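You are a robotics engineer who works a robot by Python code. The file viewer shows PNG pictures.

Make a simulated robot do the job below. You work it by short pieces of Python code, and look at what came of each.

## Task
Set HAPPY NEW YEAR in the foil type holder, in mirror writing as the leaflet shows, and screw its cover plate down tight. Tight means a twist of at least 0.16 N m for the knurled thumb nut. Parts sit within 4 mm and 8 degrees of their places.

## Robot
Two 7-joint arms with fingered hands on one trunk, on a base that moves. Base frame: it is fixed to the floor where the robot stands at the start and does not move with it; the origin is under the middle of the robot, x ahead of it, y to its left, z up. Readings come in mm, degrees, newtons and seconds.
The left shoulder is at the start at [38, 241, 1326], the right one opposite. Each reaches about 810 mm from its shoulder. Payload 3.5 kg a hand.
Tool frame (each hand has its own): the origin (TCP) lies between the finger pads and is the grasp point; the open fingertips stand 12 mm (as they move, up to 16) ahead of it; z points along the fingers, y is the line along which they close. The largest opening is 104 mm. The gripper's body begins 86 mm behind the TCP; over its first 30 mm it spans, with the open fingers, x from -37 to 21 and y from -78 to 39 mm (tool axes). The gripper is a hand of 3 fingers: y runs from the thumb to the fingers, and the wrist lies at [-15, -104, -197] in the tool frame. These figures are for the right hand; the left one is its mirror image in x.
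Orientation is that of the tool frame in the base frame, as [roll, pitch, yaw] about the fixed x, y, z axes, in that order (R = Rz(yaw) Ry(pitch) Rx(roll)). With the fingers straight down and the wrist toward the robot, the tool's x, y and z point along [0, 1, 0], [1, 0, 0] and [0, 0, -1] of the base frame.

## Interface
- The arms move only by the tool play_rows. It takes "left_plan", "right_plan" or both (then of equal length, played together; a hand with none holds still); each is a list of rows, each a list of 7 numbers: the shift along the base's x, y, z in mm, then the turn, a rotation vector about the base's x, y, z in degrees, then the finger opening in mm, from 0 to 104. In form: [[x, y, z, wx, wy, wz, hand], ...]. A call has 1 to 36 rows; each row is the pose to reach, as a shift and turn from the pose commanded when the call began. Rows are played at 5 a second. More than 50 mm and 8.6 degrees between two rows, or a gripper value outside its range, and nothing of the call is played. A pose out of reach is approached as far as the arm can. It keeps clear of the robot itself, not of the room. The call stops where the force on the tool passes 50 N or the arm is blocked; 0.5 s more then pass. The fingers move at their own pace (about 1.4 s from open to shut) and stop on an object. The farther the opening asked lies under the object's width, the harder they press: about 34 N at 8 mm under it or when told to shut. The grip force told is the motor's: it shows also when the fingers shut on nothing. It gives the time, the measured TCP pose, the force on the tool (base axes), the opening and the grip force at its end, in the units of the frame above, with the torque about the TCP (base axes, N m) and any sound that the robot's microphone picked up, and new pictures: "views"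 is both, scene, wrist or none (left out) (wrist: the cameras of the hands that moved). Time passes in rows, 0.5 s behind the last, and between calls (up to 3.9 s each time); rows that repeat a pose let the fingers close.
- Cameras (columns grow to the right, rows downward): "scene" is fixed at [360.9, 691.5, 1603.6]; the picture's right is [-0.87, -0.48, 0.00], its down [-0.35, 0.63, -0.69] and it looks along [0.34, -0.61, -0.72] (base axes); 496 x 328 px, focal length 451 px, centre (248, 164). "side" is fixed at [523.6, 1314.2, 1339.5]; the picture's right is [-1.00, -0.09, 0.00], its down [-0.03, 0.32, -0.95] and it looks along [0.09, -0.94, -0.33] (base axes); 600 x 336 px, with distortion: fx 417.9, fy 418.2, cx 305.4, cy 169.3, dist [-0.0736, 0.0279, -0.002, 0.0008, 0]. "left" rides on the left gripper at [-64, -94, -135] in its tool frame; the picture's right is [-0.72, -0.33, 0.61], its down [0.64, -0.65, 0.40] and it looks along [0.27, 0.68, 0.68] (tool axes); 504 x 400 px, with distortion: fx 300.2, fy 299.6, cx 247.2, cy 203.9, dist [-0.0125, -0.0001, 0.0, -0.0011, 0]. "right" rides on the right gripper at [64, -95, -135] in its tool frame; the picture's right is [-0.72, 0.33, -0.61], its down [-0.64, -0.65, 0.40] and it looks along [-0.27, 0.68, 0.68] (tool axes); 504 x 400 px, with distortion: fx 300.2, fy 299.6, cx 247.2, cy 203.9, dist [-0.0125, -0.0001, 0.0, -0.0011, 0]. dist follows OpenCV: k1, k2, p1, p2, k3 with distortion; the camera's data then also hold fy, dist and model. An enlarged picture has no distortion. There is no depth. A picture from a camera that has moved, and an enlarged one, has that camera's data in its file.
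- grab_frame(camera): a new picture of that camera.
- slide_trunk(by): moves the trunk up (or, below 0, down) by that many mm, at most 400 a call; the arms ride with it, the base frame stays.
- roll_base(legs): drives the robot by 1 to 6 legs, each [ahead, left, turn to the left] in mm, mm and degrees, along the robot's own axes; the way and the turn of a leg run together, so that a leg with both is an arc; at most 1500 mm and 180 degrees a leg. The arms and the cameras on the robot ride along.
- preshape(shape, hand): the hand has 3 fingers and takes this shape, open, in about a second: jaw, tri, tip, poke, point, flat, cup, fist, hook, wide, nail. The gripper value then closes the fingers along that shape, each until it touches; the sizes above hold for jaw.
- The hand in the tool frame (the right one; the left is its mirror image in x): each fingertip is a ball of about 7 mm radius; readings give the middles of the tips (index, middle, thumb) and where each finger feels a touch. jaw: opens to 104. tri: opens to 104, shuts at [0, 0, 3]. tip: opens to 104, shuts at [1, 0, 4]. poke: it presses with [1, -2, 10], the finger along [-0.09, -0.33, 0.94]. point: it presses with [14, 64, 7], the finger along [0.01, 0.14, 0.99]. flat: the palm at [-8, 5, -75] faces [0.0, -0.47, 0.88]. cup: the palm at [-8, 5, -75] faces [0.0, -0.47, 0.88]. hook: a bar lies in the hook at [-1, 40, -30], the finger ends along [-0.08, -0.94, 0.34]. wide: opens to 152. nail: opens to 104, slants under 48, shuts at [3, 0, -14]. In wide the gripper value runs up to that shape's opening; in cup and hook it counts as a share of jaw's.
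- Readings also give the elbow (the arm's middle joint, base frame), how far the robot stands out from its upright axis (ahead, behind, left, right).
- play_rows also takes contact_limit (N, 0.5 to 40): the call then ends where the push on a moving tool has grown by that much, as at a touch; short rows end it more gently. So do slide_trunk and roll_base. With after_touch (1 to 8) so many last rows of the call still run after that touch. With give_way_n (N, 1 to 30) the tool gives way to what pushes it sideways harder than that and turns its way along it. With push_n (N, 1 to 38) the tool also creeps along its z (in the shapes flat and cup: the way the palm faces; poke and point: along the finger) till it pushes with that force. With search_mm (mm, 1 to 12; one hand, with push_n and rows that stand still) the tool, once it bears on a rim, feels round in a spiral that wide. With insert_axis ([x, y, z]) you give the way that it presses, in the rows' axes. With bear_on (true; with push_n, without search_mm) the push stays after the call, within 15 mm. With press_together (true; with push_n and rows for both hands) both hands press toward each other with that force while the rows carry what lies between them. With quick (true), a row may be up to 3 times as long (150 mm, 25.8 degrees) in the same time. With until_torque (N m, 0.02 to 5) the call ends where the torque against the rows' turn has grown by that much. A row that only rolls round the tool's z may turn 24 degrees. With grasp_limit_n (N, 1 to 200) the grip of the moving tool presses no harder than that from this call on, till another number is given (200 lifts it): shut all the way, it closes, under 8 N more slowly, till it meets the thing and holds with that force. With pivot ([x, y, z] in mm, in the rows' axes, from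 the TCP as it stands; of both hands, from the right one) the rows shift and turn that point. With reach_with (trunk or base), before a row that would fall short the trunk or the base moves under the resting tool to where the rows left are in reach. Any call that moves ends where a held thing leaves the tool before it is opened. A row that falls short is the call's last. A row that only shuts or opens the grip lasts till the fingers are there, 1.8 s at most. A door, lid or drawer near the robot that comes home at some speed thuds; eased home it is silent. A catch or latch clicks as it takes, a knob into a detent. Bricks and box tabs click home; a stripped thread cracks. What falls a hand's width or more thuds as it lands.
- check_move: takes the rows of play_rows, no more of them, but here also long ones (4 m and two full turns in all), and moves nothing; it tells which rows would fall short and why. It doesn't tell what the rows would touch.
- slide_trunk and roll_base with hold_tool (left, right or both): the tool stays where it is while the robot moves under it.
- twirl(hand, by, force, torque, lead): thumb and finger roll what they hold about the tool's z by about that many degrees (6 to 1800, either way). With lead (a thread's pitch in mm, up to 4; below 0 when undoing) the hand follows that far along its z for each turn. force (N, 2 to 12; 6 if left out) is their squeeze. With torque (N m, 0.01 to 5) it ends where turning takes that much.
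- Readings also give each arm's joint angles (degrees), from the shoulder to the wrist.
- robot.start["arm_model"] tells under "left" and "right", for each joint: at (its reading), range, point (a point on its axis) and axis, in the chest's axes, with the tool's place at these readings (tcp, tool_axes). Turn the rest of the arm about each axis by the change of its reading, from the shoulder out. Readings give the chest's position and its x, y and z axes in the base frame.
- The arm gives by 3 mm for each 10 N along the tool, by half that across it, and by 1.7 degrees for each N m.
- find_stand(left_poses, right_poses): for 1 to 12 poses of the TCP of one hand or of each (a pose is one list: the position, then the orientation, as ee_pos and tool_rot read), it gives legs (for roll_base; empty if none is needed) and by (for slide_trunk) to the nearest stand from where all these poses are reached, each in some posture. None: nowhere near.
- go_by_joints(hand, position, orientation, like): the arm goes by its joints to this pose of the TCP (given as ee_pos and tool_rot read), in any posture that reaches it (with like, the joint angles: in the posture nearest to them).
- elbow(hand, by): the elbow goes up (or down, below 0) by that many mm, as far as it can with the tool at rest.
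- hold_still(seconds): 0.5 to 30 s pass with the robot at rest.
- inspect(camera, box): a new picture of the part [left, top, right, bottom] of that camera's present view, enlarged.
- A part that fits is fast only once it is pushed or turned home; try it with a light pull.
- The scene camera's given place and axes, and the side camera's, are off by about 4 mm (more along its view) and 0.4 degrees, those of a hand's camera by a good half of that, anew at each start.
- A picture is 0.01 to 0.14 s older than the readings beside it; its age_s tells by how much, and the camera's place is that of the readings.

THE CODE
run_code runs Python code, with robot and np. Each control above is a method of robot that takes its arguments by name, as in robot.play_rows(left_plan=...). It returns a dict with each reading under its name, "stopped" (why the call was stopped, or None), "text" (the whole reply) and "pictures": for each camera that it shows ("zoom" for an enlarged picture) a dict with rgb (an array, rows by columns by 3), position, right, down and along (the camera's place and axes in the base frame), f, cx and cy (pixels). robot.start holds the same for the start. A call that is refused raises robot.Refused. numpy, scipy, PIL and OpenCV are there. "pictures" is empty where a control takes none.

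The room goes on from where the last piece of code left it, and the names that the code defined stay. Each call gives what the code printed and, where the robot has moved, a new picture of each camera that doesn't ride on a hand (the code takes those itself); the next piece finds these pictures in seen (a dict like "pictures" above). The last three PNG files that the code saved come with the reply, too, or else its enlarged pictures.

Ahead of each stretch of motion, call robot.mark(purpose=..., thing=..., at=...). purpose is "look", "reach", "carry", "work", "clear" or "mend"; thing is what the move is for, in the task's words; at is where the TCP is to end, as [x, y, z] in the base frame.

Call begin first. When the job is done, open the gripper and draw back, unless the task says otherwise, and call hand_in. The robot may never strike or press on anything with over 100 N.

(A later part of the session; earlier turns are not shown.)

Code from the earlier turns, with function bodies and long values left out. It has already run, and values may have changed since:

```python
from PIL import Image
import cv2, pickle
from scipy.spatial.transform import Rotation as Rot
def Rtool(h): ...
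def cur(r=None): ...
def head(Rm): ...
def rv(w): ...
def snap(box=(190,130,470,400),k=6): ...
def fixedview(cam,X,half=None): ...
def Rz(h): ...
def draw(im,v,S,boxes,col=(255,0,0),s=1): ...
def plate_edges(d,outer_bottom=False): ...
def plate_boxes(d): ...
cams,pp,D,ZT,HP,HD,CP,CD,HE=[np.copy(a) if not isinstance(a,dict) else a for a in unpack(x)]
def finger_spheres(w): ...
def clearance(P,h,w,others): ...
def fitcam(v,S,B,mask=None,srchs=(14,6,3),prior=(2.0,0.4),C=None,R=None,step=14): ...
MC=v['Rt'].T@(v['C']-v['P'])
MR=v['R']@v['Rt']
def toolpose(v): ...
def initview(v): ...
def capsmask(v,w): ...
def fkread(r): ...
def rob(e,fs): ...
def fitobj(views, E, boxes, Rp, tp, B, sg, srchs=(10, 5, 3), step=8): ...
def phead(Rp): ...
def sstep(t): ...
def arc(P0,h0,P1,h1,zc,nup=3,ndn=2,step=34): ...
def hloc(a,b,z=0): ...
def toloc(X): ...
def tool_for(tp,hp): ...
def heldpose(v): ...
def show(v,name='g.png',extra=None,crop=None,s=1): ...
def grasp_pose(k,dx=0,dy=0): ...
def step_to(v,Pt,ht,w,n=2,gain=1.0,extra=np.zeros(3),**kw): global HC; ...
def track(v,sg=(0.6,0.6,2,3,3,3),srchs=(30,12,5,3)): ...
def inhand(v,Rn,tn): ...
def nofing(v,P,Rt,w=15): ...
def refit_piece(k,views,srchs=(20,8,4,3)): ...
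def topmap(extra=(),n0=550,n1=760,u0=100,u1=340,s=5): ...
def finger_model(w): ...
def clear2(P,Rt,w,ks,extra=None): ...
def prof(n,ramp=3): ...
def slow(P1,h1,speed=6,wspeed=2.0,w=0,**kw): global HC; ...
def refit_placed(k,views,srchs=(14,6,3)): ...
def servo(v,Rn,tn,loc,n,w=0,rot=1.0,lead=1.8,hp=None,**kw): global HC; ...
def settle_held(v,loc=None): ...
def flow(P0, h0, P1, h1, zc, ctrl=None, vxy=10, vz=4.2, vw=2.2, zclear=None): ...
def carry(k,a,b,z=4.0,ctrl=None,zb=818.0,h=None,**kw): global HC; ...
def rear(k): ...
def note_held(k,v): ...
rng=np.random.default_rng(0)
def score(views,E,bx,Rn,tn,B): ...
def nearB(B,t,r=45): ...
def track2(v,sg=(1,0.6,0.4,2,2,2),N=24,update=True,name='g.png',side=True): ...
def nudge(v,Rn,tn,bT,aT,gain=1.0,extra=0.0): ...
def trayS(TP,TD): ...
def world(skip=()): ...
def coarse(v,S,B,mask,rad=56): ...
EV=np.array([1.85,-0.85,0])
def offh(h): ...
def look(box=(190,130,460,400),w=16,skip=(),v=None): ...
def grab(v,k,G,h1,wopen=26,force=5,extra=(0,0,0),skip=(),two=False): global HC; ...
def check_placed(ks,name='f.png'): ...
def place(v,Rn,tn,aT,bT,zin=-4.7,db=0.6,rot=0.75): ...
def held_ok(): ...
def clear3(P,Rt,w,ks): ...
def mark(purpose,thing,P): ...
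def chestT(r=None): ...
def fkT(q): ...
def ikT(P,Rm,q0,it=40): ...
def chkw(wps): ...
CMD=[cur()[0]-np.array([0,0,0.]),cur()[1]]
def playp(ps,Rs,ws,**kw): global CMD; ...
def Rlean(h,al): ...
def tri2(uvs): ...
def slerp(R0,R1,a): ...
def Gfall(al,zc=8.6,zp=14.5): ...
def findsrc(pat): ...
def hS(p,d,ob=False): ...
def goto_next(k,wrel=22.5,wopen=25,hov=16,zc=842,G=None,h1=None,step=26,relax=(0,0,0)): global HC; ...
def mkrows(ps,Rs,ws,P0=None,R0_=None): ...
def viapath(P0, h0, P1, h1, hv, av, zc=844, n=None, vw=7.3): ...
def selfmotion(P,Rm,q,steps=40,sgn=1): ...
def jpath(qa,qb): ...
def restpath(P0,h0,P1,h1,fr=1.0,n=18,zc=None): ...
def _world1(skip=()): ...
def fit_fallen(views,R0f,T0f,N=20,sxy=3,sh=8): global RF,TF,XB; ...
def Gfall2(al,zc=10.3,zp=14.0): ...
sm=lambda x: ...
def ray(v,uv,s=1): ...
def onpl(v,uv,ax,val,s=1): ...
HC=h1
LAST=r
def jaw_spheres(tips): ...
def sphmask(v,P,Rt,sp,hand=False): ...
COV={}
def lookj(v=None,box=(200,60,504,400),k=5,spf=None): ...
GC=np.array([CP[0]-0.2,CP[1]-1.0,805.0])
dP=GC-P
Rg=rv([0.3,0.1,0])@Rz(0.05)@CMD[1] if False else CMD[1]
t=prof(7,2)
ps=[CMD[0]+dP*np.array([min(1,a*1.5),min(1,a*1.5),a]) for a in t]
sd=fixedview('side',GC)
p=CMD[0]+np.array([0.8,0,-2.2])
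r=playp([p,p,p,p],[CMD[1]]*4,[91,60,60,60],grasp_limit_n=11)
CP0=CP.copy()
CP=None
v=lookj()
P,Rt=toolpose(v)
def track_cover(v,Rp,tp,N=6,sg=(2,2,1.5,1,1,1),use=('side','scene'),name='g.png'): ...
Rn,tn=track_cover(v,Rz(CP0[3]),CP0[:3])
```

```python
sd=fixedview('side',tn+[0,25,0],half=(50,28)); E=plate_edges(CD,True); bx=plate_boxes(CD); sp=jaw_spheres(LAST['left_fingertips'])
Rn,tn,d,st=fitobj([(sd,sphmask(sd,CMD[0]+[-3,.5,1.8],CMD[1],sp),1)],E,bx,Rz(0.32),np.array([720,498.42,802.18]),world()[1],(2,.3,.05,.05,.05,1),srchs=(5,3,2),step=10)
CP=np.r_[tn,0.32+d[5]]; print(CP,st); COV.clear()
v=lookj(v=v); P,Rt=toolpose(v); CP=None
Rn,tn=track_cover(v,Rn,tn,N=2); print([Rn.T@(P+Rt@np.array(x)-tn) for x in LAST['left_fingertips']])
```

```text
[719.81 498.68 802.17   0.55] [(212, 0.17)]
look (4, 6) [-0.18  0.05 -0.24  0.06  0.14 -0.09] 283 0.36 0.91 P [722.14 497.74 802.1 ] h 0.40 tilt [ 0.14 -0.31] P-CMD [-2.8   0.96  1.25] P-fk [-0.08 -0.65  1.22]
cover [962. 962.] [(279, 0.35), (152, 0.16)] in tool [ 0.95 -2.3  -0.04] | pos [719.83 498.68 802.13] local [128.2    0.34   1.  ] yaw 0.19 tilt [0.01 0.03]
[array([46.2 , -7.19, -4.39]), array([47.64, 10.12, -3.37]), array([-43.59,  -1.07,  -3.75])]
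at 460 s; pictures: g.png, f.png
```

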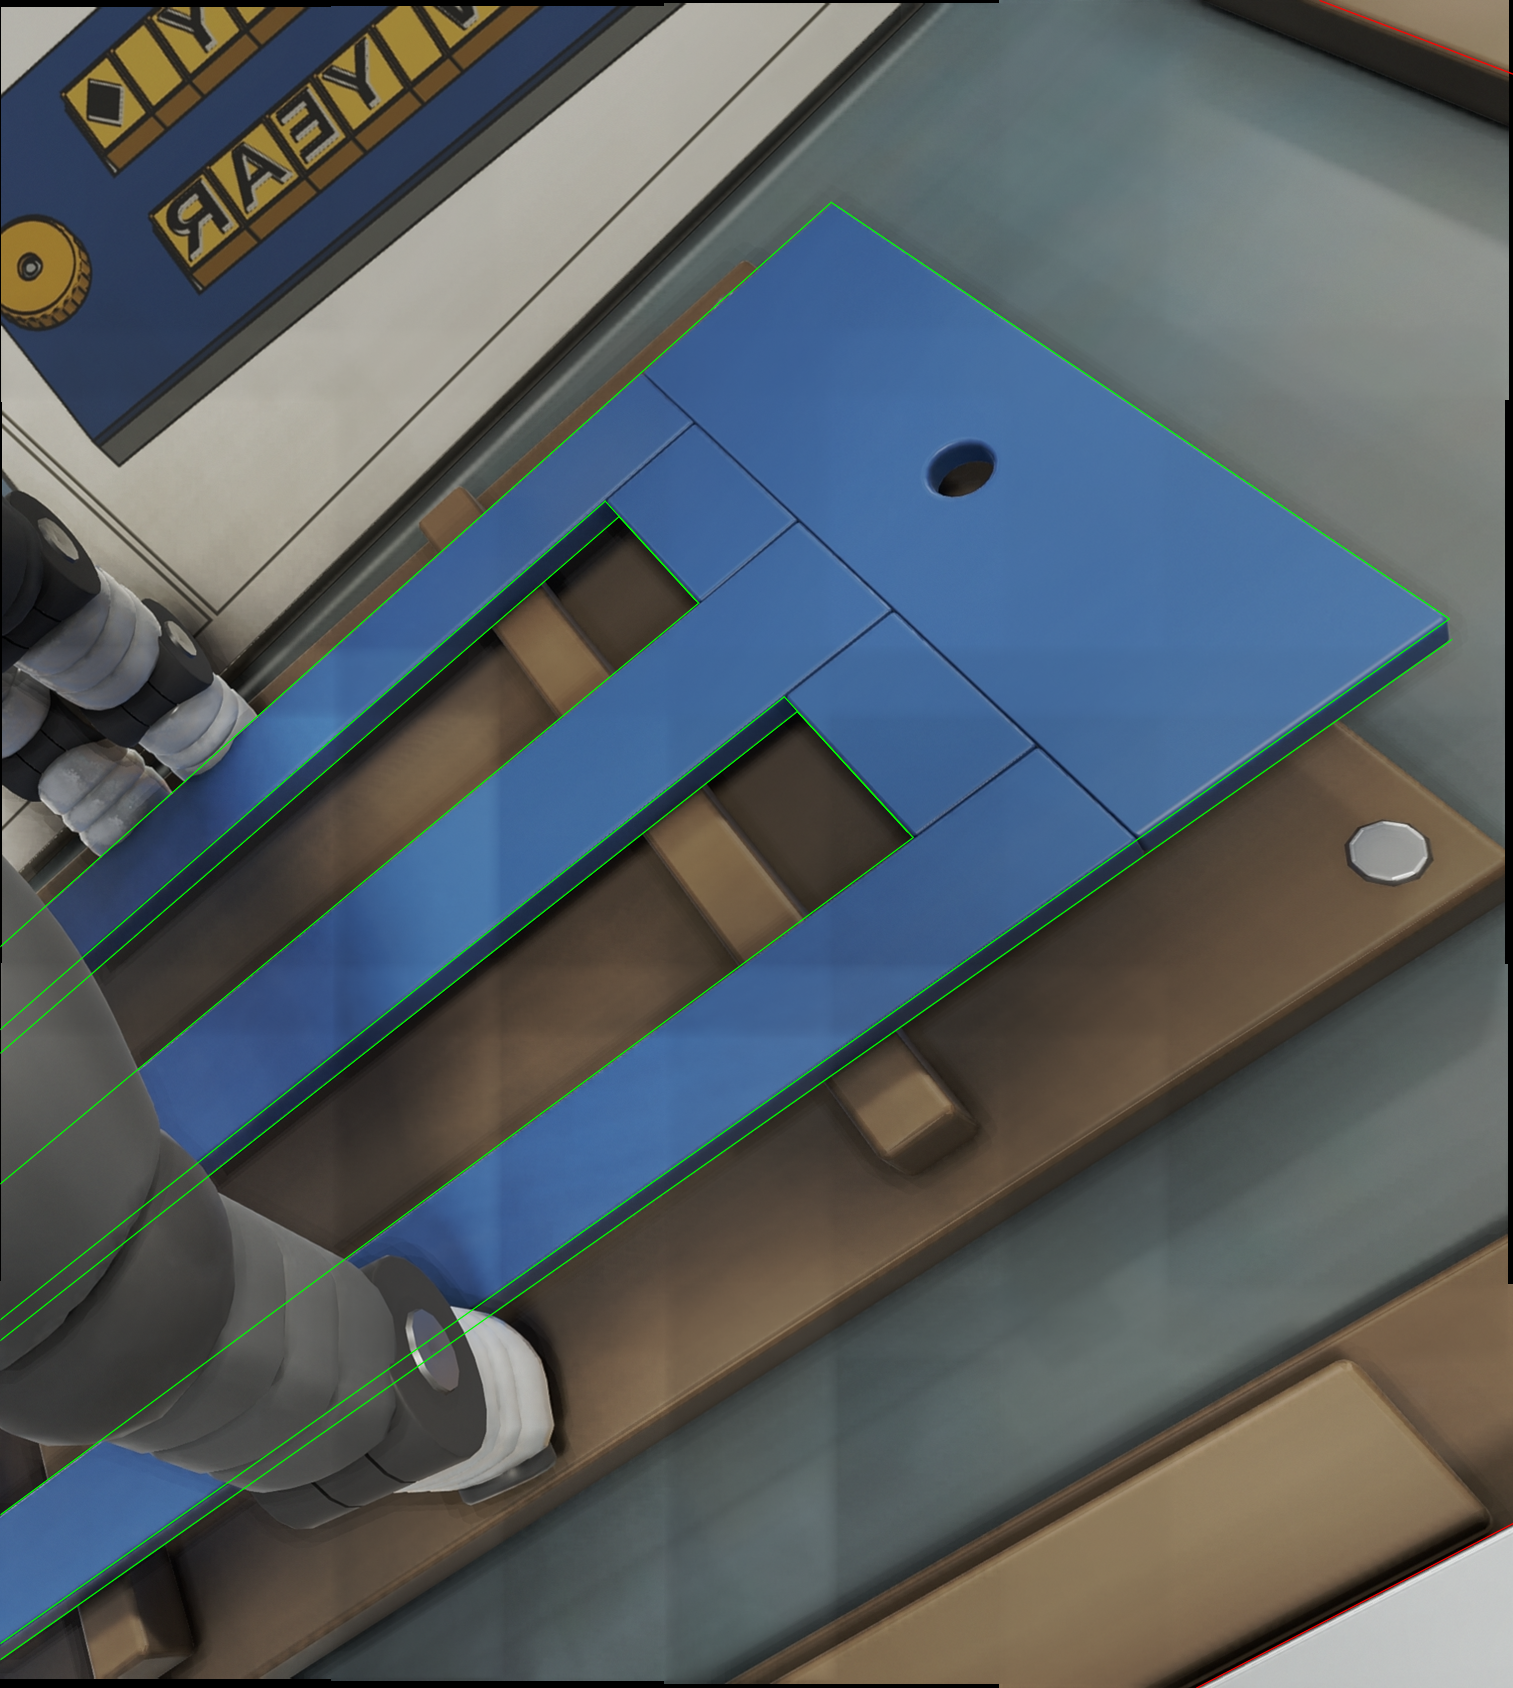

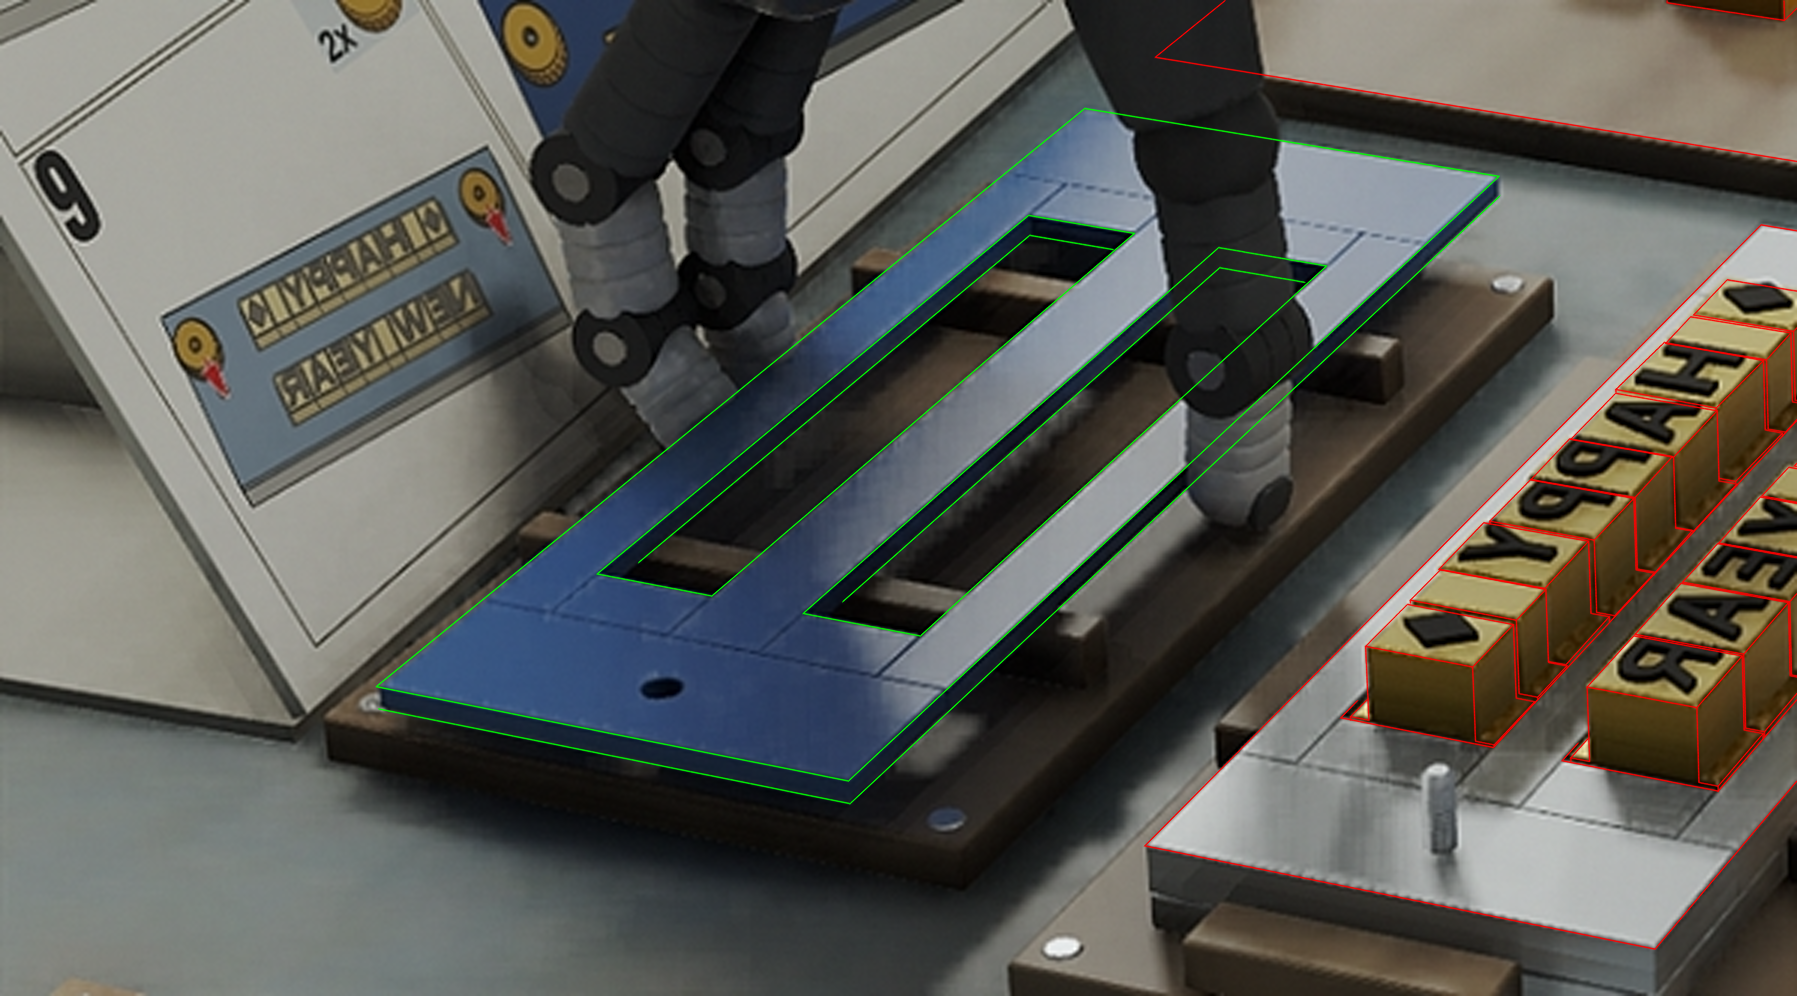

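```python
dL=np.array([-0.2,0.3,0.3]); target=hloc(0,0,21.0); d=target-tn-dL; dh=-0.19
P0=CMD[0].copy(); P1=P0+d; mark('carry','cover plate',P+hloc(0,0,5)-tn)
for ch in flow(P0,HC,P1,HC+dh,P0[2]+31,None,vxy=9,vz=3.8):
    r=playp([c[:3] for c in ch],[Rtool(c[3]) for c in ch],[60]*len(ch)); HC=ch[-1][3]; print(len(ch),r['left_fingertips'],r.get('left_touch'))
    if r['stopped']: break
v=lookj(); P,Rt=toolpose(v); Rn,tn=track_cover(v,Rt@COV['R'],P+Rt@COV['t'])
```

```text
t 466.0 stop None P [595.76 494.61 821.  ] h 0.40 tilt [ 0.  -0.2] F [ 0.21 -0.77 -1.7 ] w 79.2 gf 11.6
   q [7.3, 85.4, -76.3, 106.9, -33.0, -34.6, 131.7]
27 [[-6.1, 43.9, 4.5], [11.2, 45.3, 3.4], [-0.2, -45.9, 3.6]] [[-6.4, 38.8, 4.1], [11.2, 39.0, 3.8], [0.0, -40.8, 2.4]]
look (12, 0) [-0.98  1.58 -0.68  0.57  0.45 -0.1 ] 261 1.04 0.55 P [593.97 496.39 821.53] h 0.23 tilt [ 0.45 -0.82] P-CMD [-2.99  1.04  0.98] P-fk [0.45 0.26 1.26]
cover [824. 822. 821. 820. 820. 816.] [(279, 0.57), (147, 0.3)] in tool [ 1.11 -2.69 -0.3 ] | pos [591.27 497.5  821.79] local [-0.36 -0.05 20.66] yaw 0.03 tilt [-0.37  1.58]
at 466 s; pictures: scene, side, g.png, f.png
```

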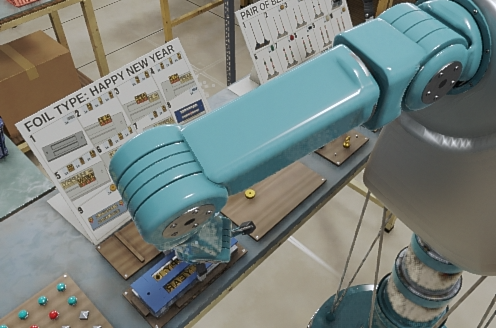

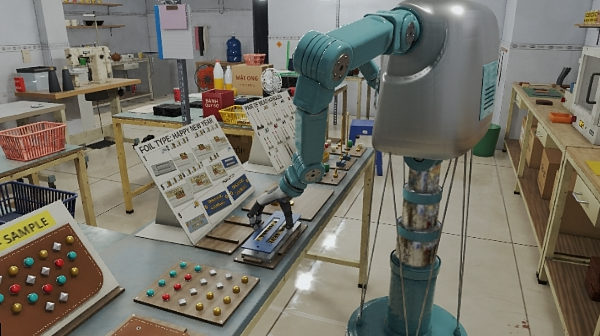

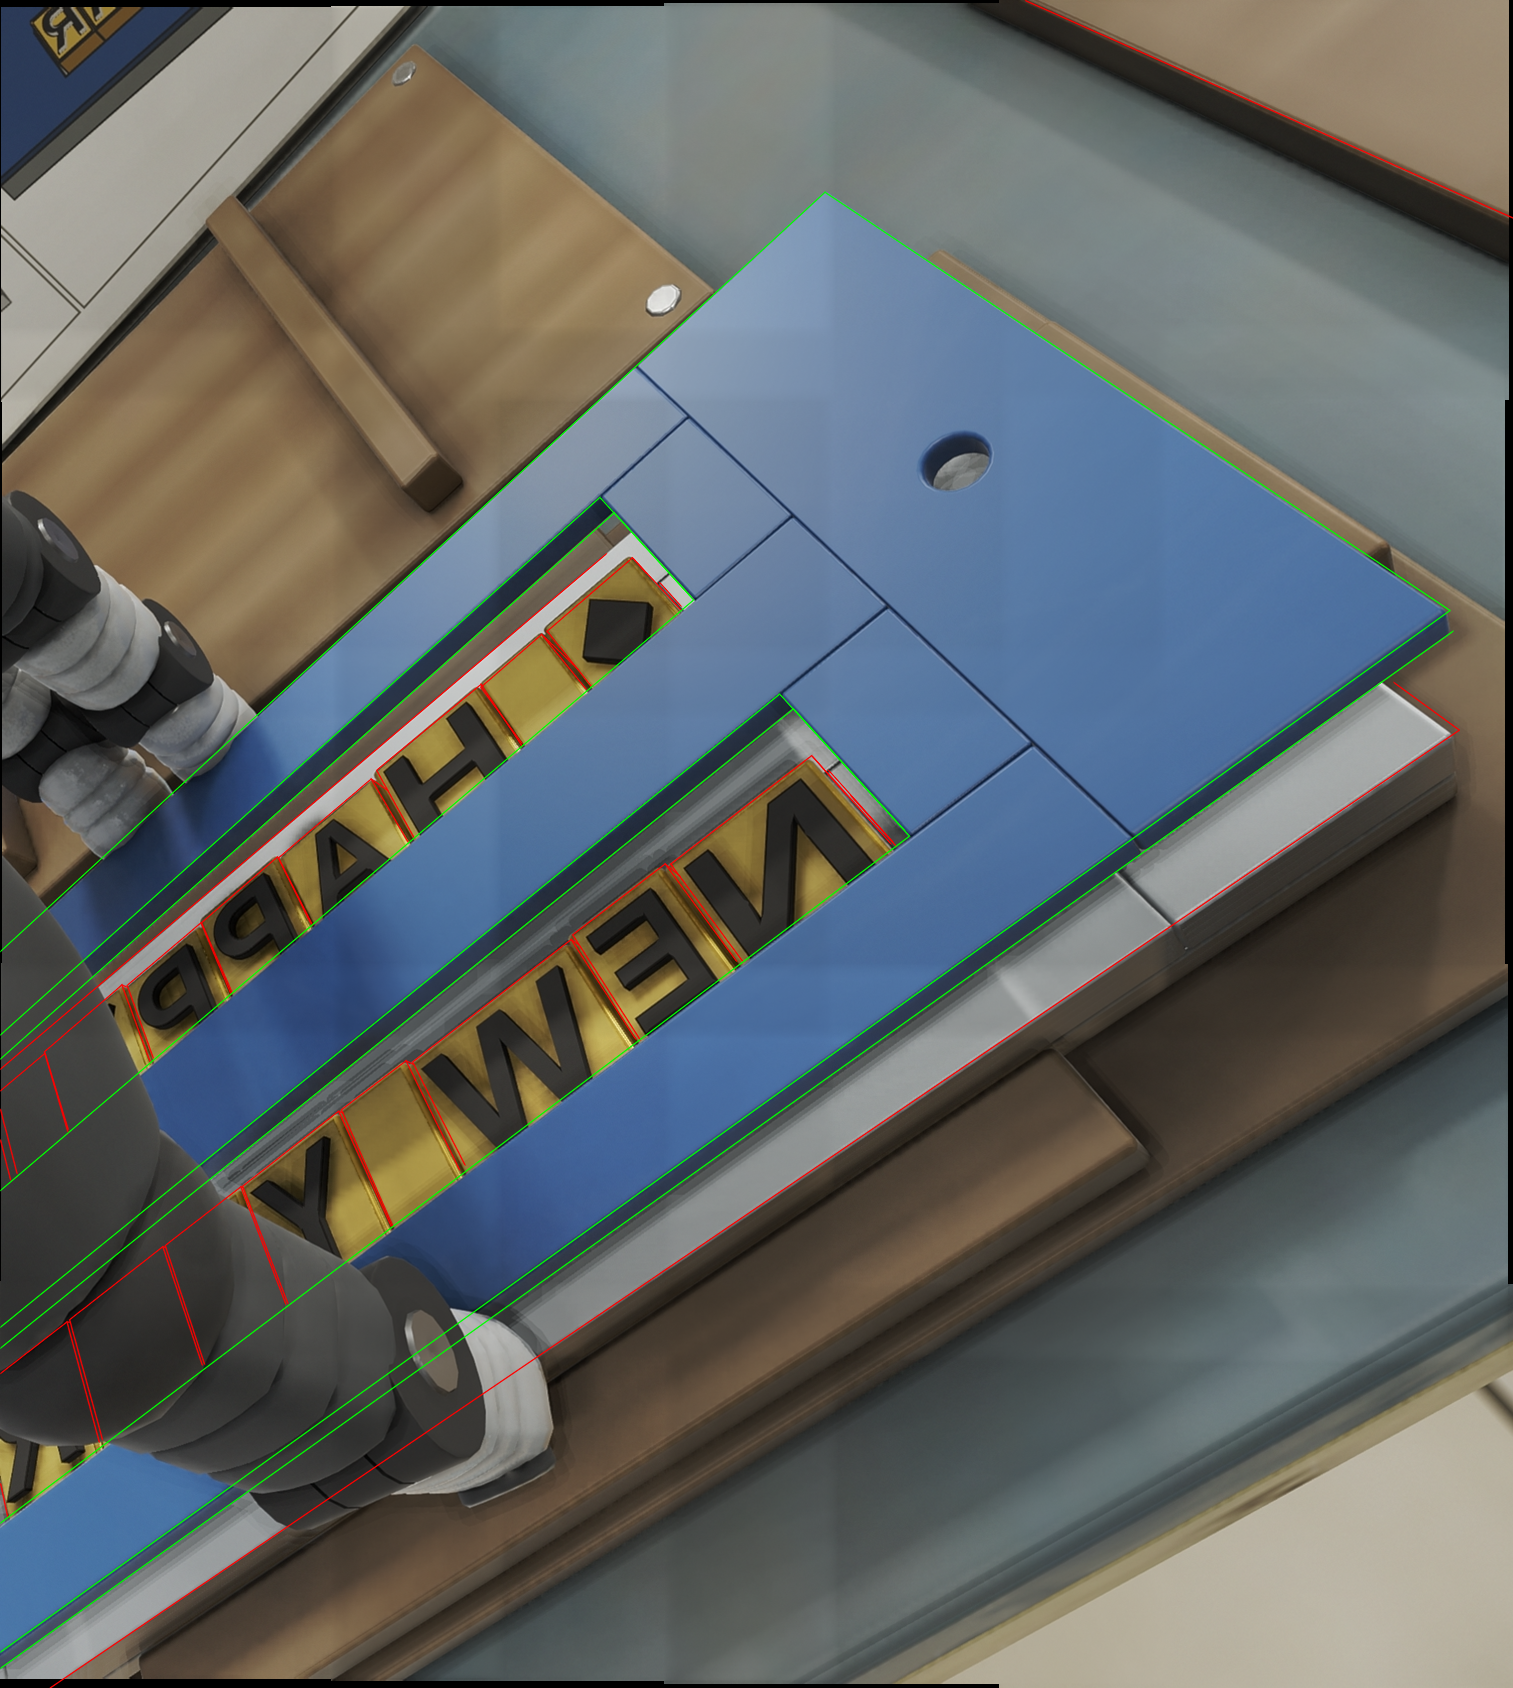

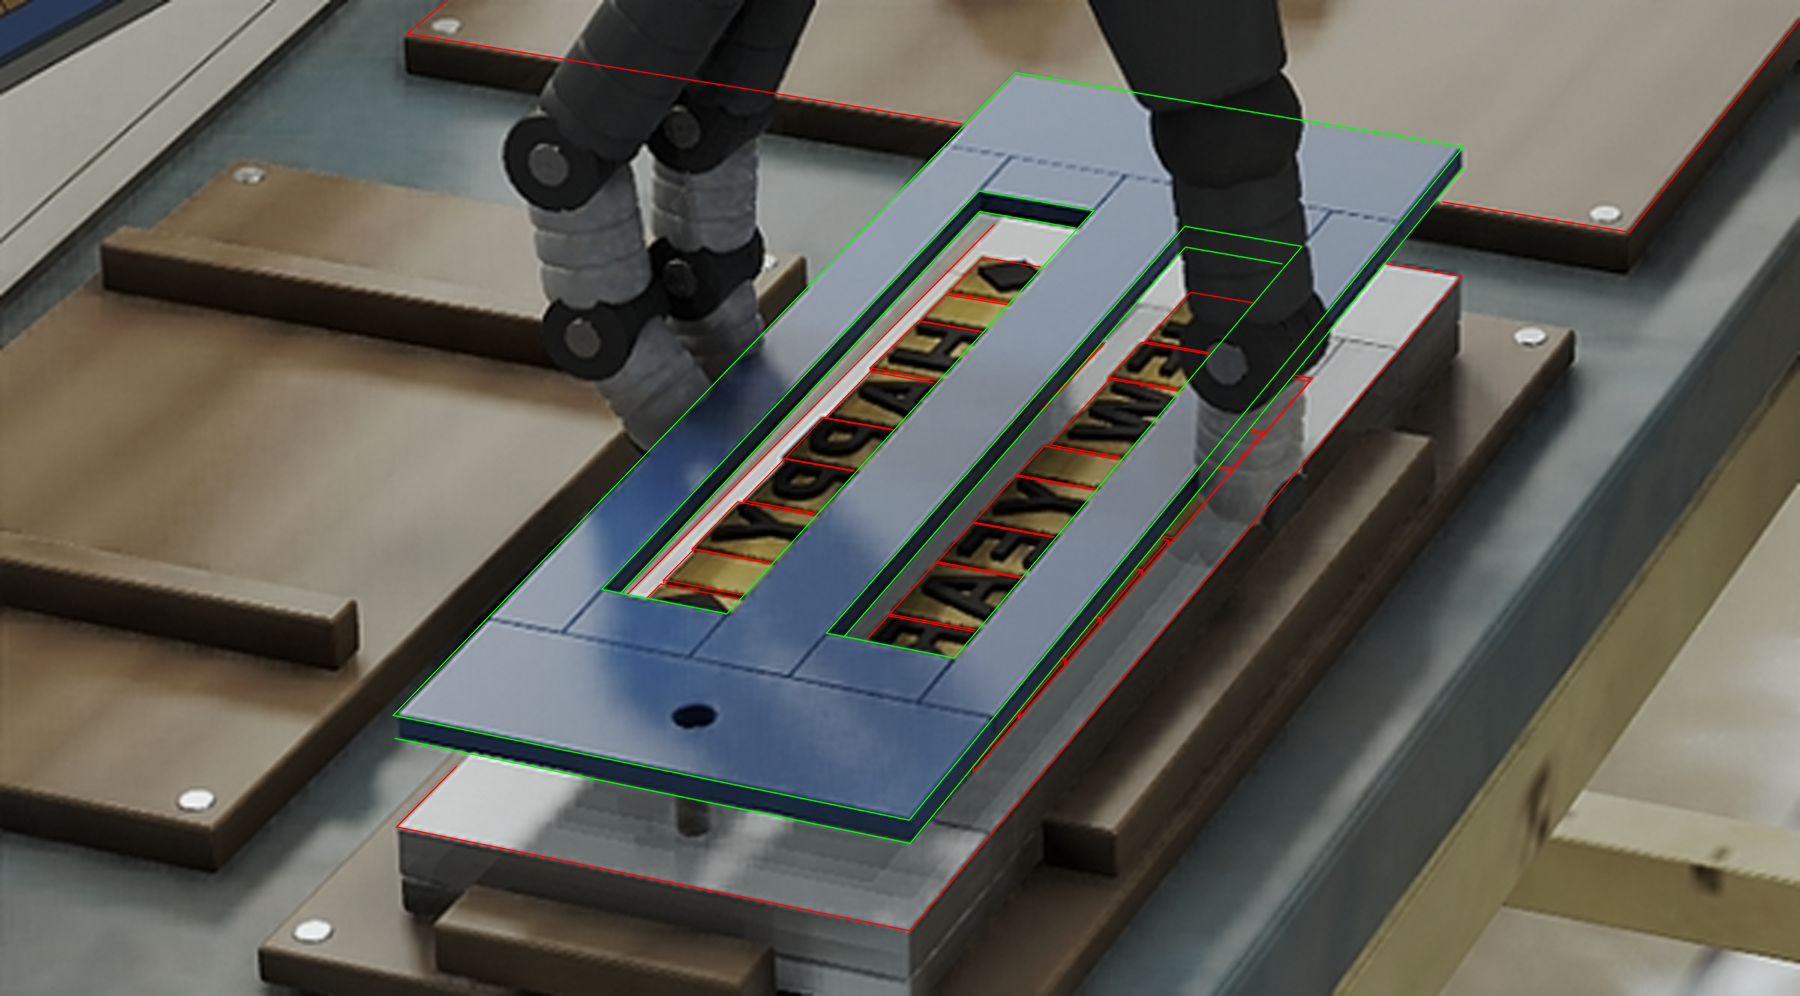

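```python
def servo_cov(v,Rn,tn,loc,n,rot=0.8,lead=1.8,w=60,**kw):
    global HC
    P,Rt=toolpose(v); dr=Rot.from_matrix(Rz(HP[3])@Rn.T).as_rotvec()*rot; Rc=Rot.from_rotvec(dr).as_matrix()
    dP=hloc(*loc)-Rc@(tn-P)-P; t=prof(n,2); print('servo dP',dP,'drot',np.degrees(dr))
    ps=[CMD[0]+dP*np.array([min(1,a*lead),min(1,a*lead),a]) for a in t]; Rs=[Rot.from_rotvec(dr*min(1,a*lead)).as_matrix()@CMD[1] for a in t]
    r=playp(ps,Rs,[w]*n,**kw); HC=HC+((head(CMD[1])-HC+180)%360-180); return r
r=servo_cov(v,Rn,tn,(0,-0.1,17.8),3,contact_limit=3)
v=lookj(); P,Rt=toolpose(v); Rn,tn=track_cover(v,Rt@COV['R'],P+Rt@COV['t'])
```

```text
servo dP [ 0.36 -0.04 -2.9 ] drot [ 1.27  0.3  -0.02]
t 467.0 stop None P [595.36 495.32 816.8 ] h 0.41 tilt [-0.31  1.2 ] F [ 0.13  0.66 -1.3 ] w 79.2 gf 11.1
   q [7.9, 84.6, -76.3, 106.7, -30.2, -35.5, 128.1]
look (6, 0) [-0.08 -0.32  0.25 -0.    0.06 -0.21] 267 0.85 0.64 P [594.26 496.18 818.38] h 0.33 tilt [-0.24  1.02] P-CMD [-3.06  0.88  0.73] P-fk [-1.01 -0.55  1.2 ]
cover [844. 842. 841. 840. 840. 840.] [(278, 0.57), (147, 0.15)] in tool [ 1.03 -2.27  0.49] | pos [591.99 497.21 817.92] local [ 0.34 -0.34 16.79] yaw 0.05 tilt [-0.06 -0.13]
at 467 s; pictures: scene, side, g.png, f.png
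```

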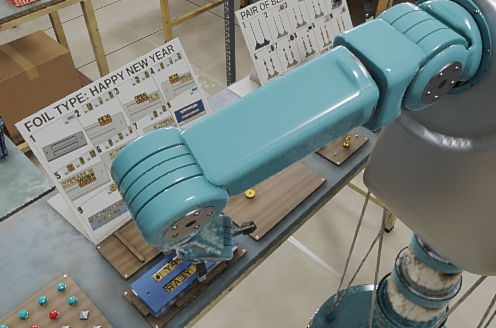

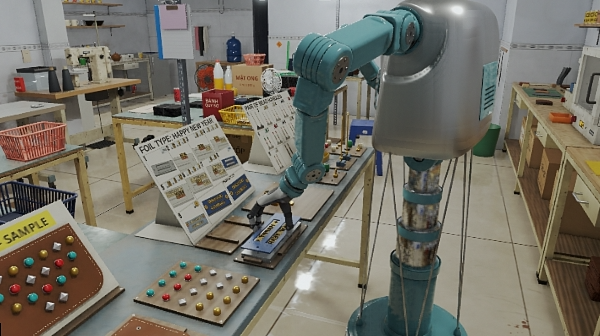

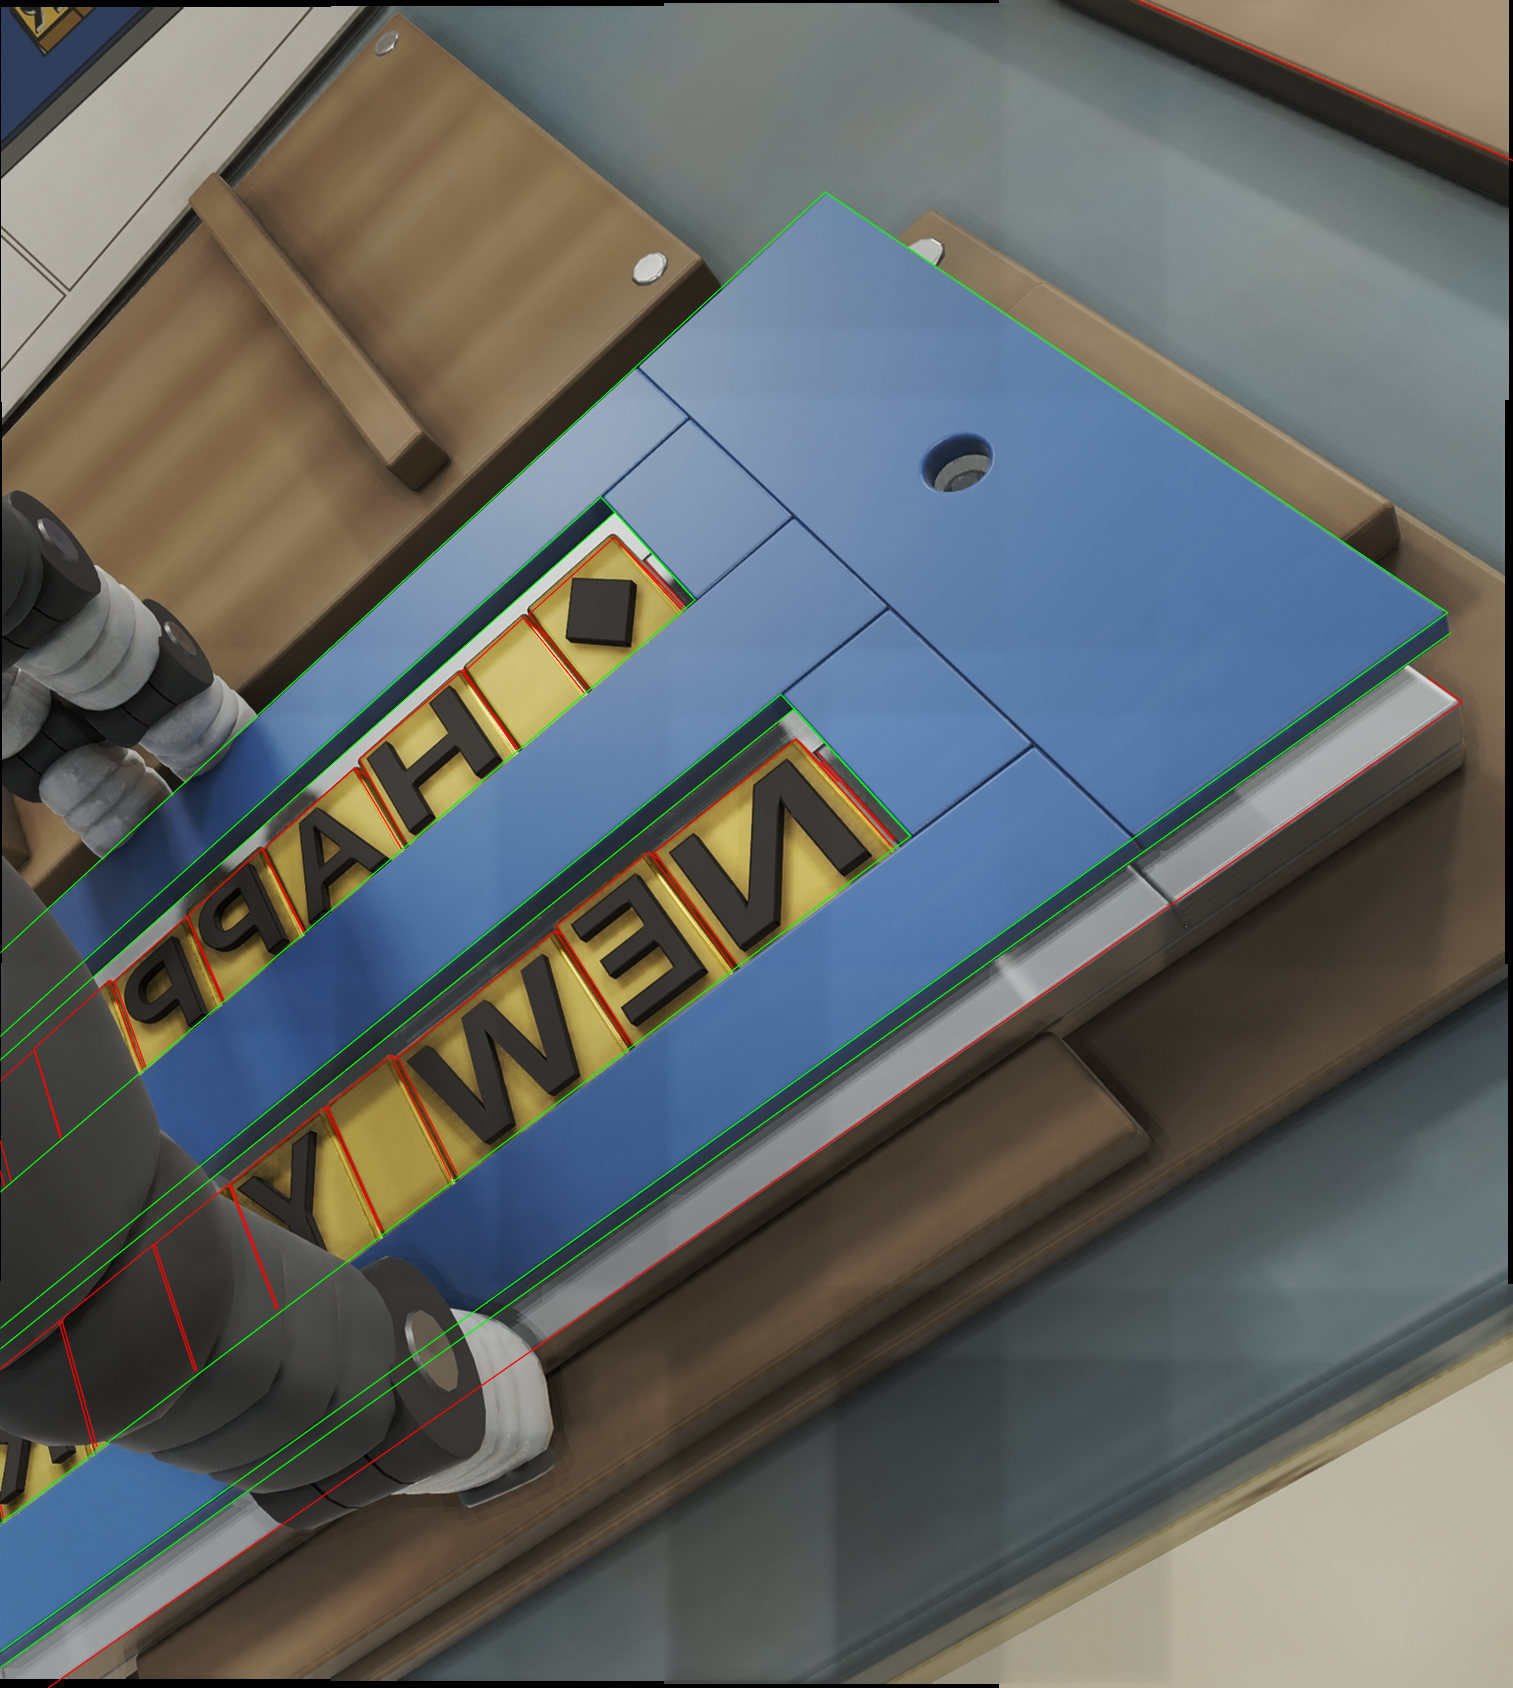

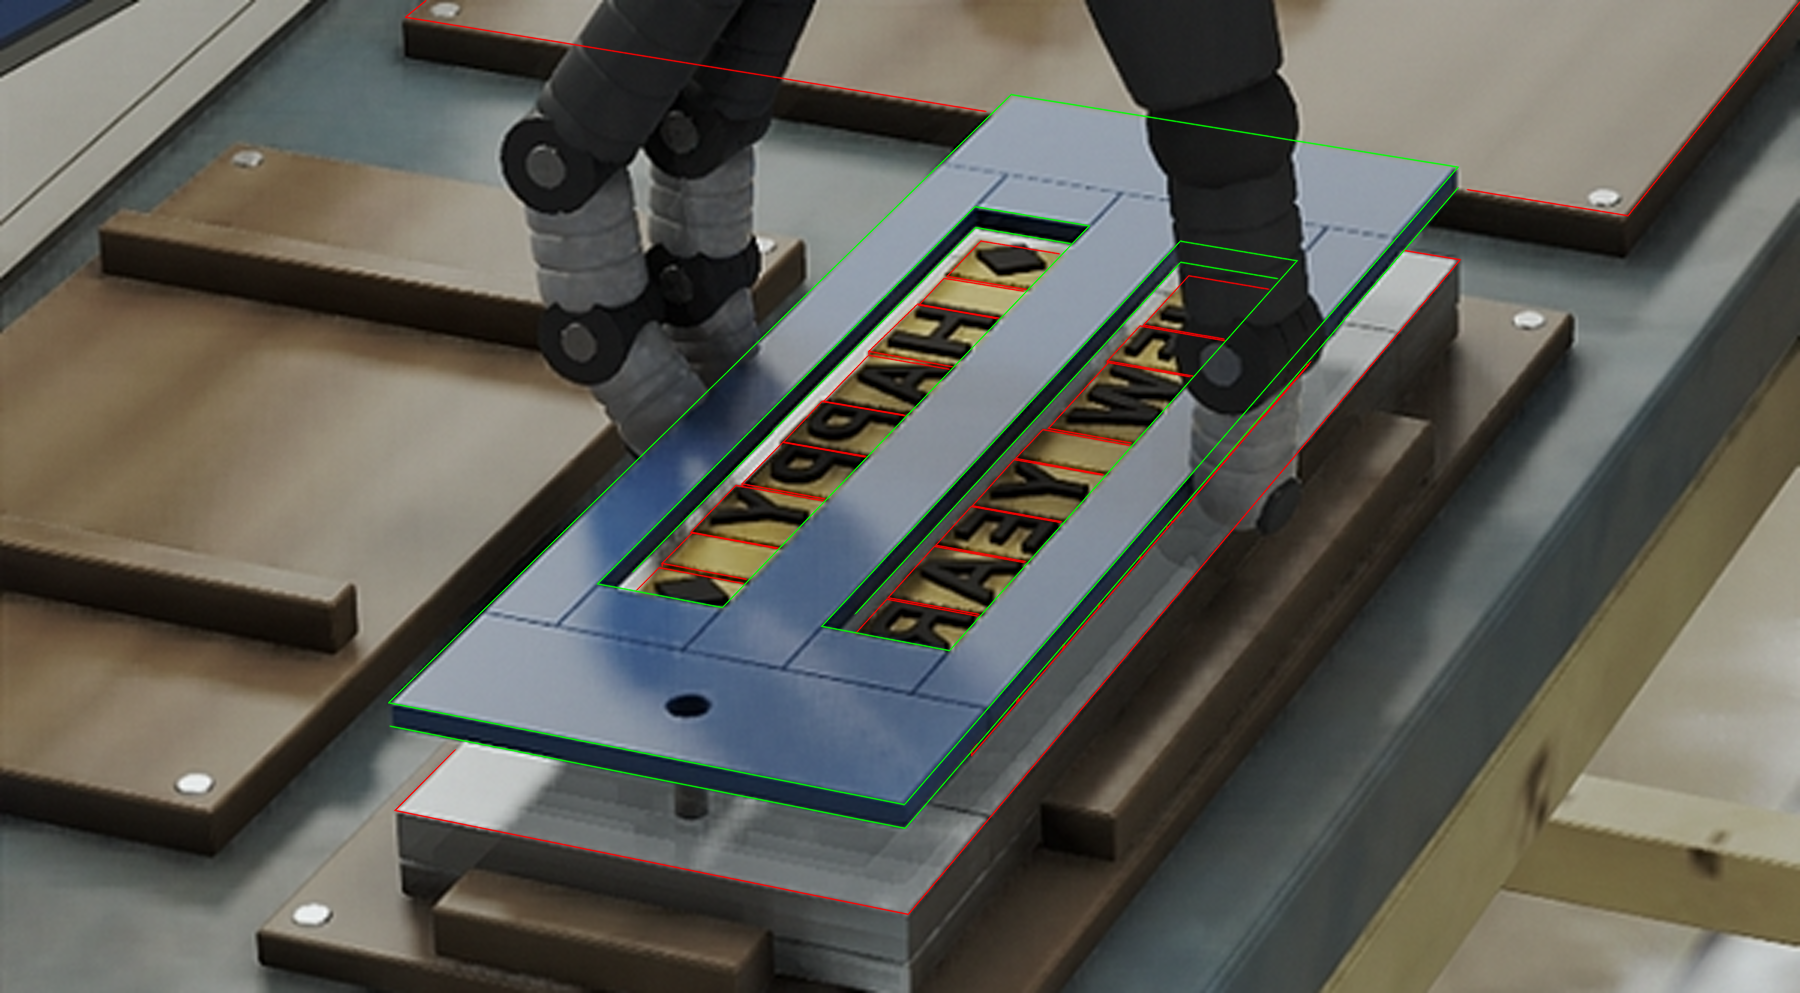

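```python
r=servo_cov(v,Rn,tn,(0.1,-0.2,6.8),6,rot=0,lead=3,contact_limit=3); print(r['left_fingertips'],r.get('left_touch'))
v=lookj(); P,Rt=toolpose(v); Rn,tn=track_cover(v,Rt@COV['R'],P+Rt@COV['t'])
```

```text
servo dP [-0.25  0.14 -9.99] drot [-0.  0. -0.]
t 468.5 stop None P [594.77 496.72 808.3 ] h 0.41 tilt [-0.41  1.2 ] F [ 0.   0.  -1.3] w 79.3 gf 11.3
   q [7.5, 83.1, -76.3, 104.8, -31.3, -35.1, 128.9]
[[-6.1, 43.9, 4.5], [11.2, 45.3, 3.4], [-0.2, -45.9, 3.6]] [[-5.3, 39.5, 3.6], [10.8, 39.9, 3.2], [0.1, -41.0, 2.0]]
look (6, 4) [-0.22 -0.11  0.66  0.06 -0.02 -0.11] 366 0.77 0.65 P [593.36 496.68 809.96] h 0.22 tilt [-0.32  0.96] P-CMD [-3.71  1.23  2.31] P-fk [-0.51 -0.47  1.89]
cover [513. 513. 513. 397. 267. 202.] [(183, 0.35), (90, 0.25)] in tool [ 0.85 -2.15  1.05] | pos [591.2  497.54 808.95] local [-0.44 -0.    7.81] yaw -0.08 tilt [-0.15 -0.21]
at 469 s; pictures: scene, side, g.png, f.png
```

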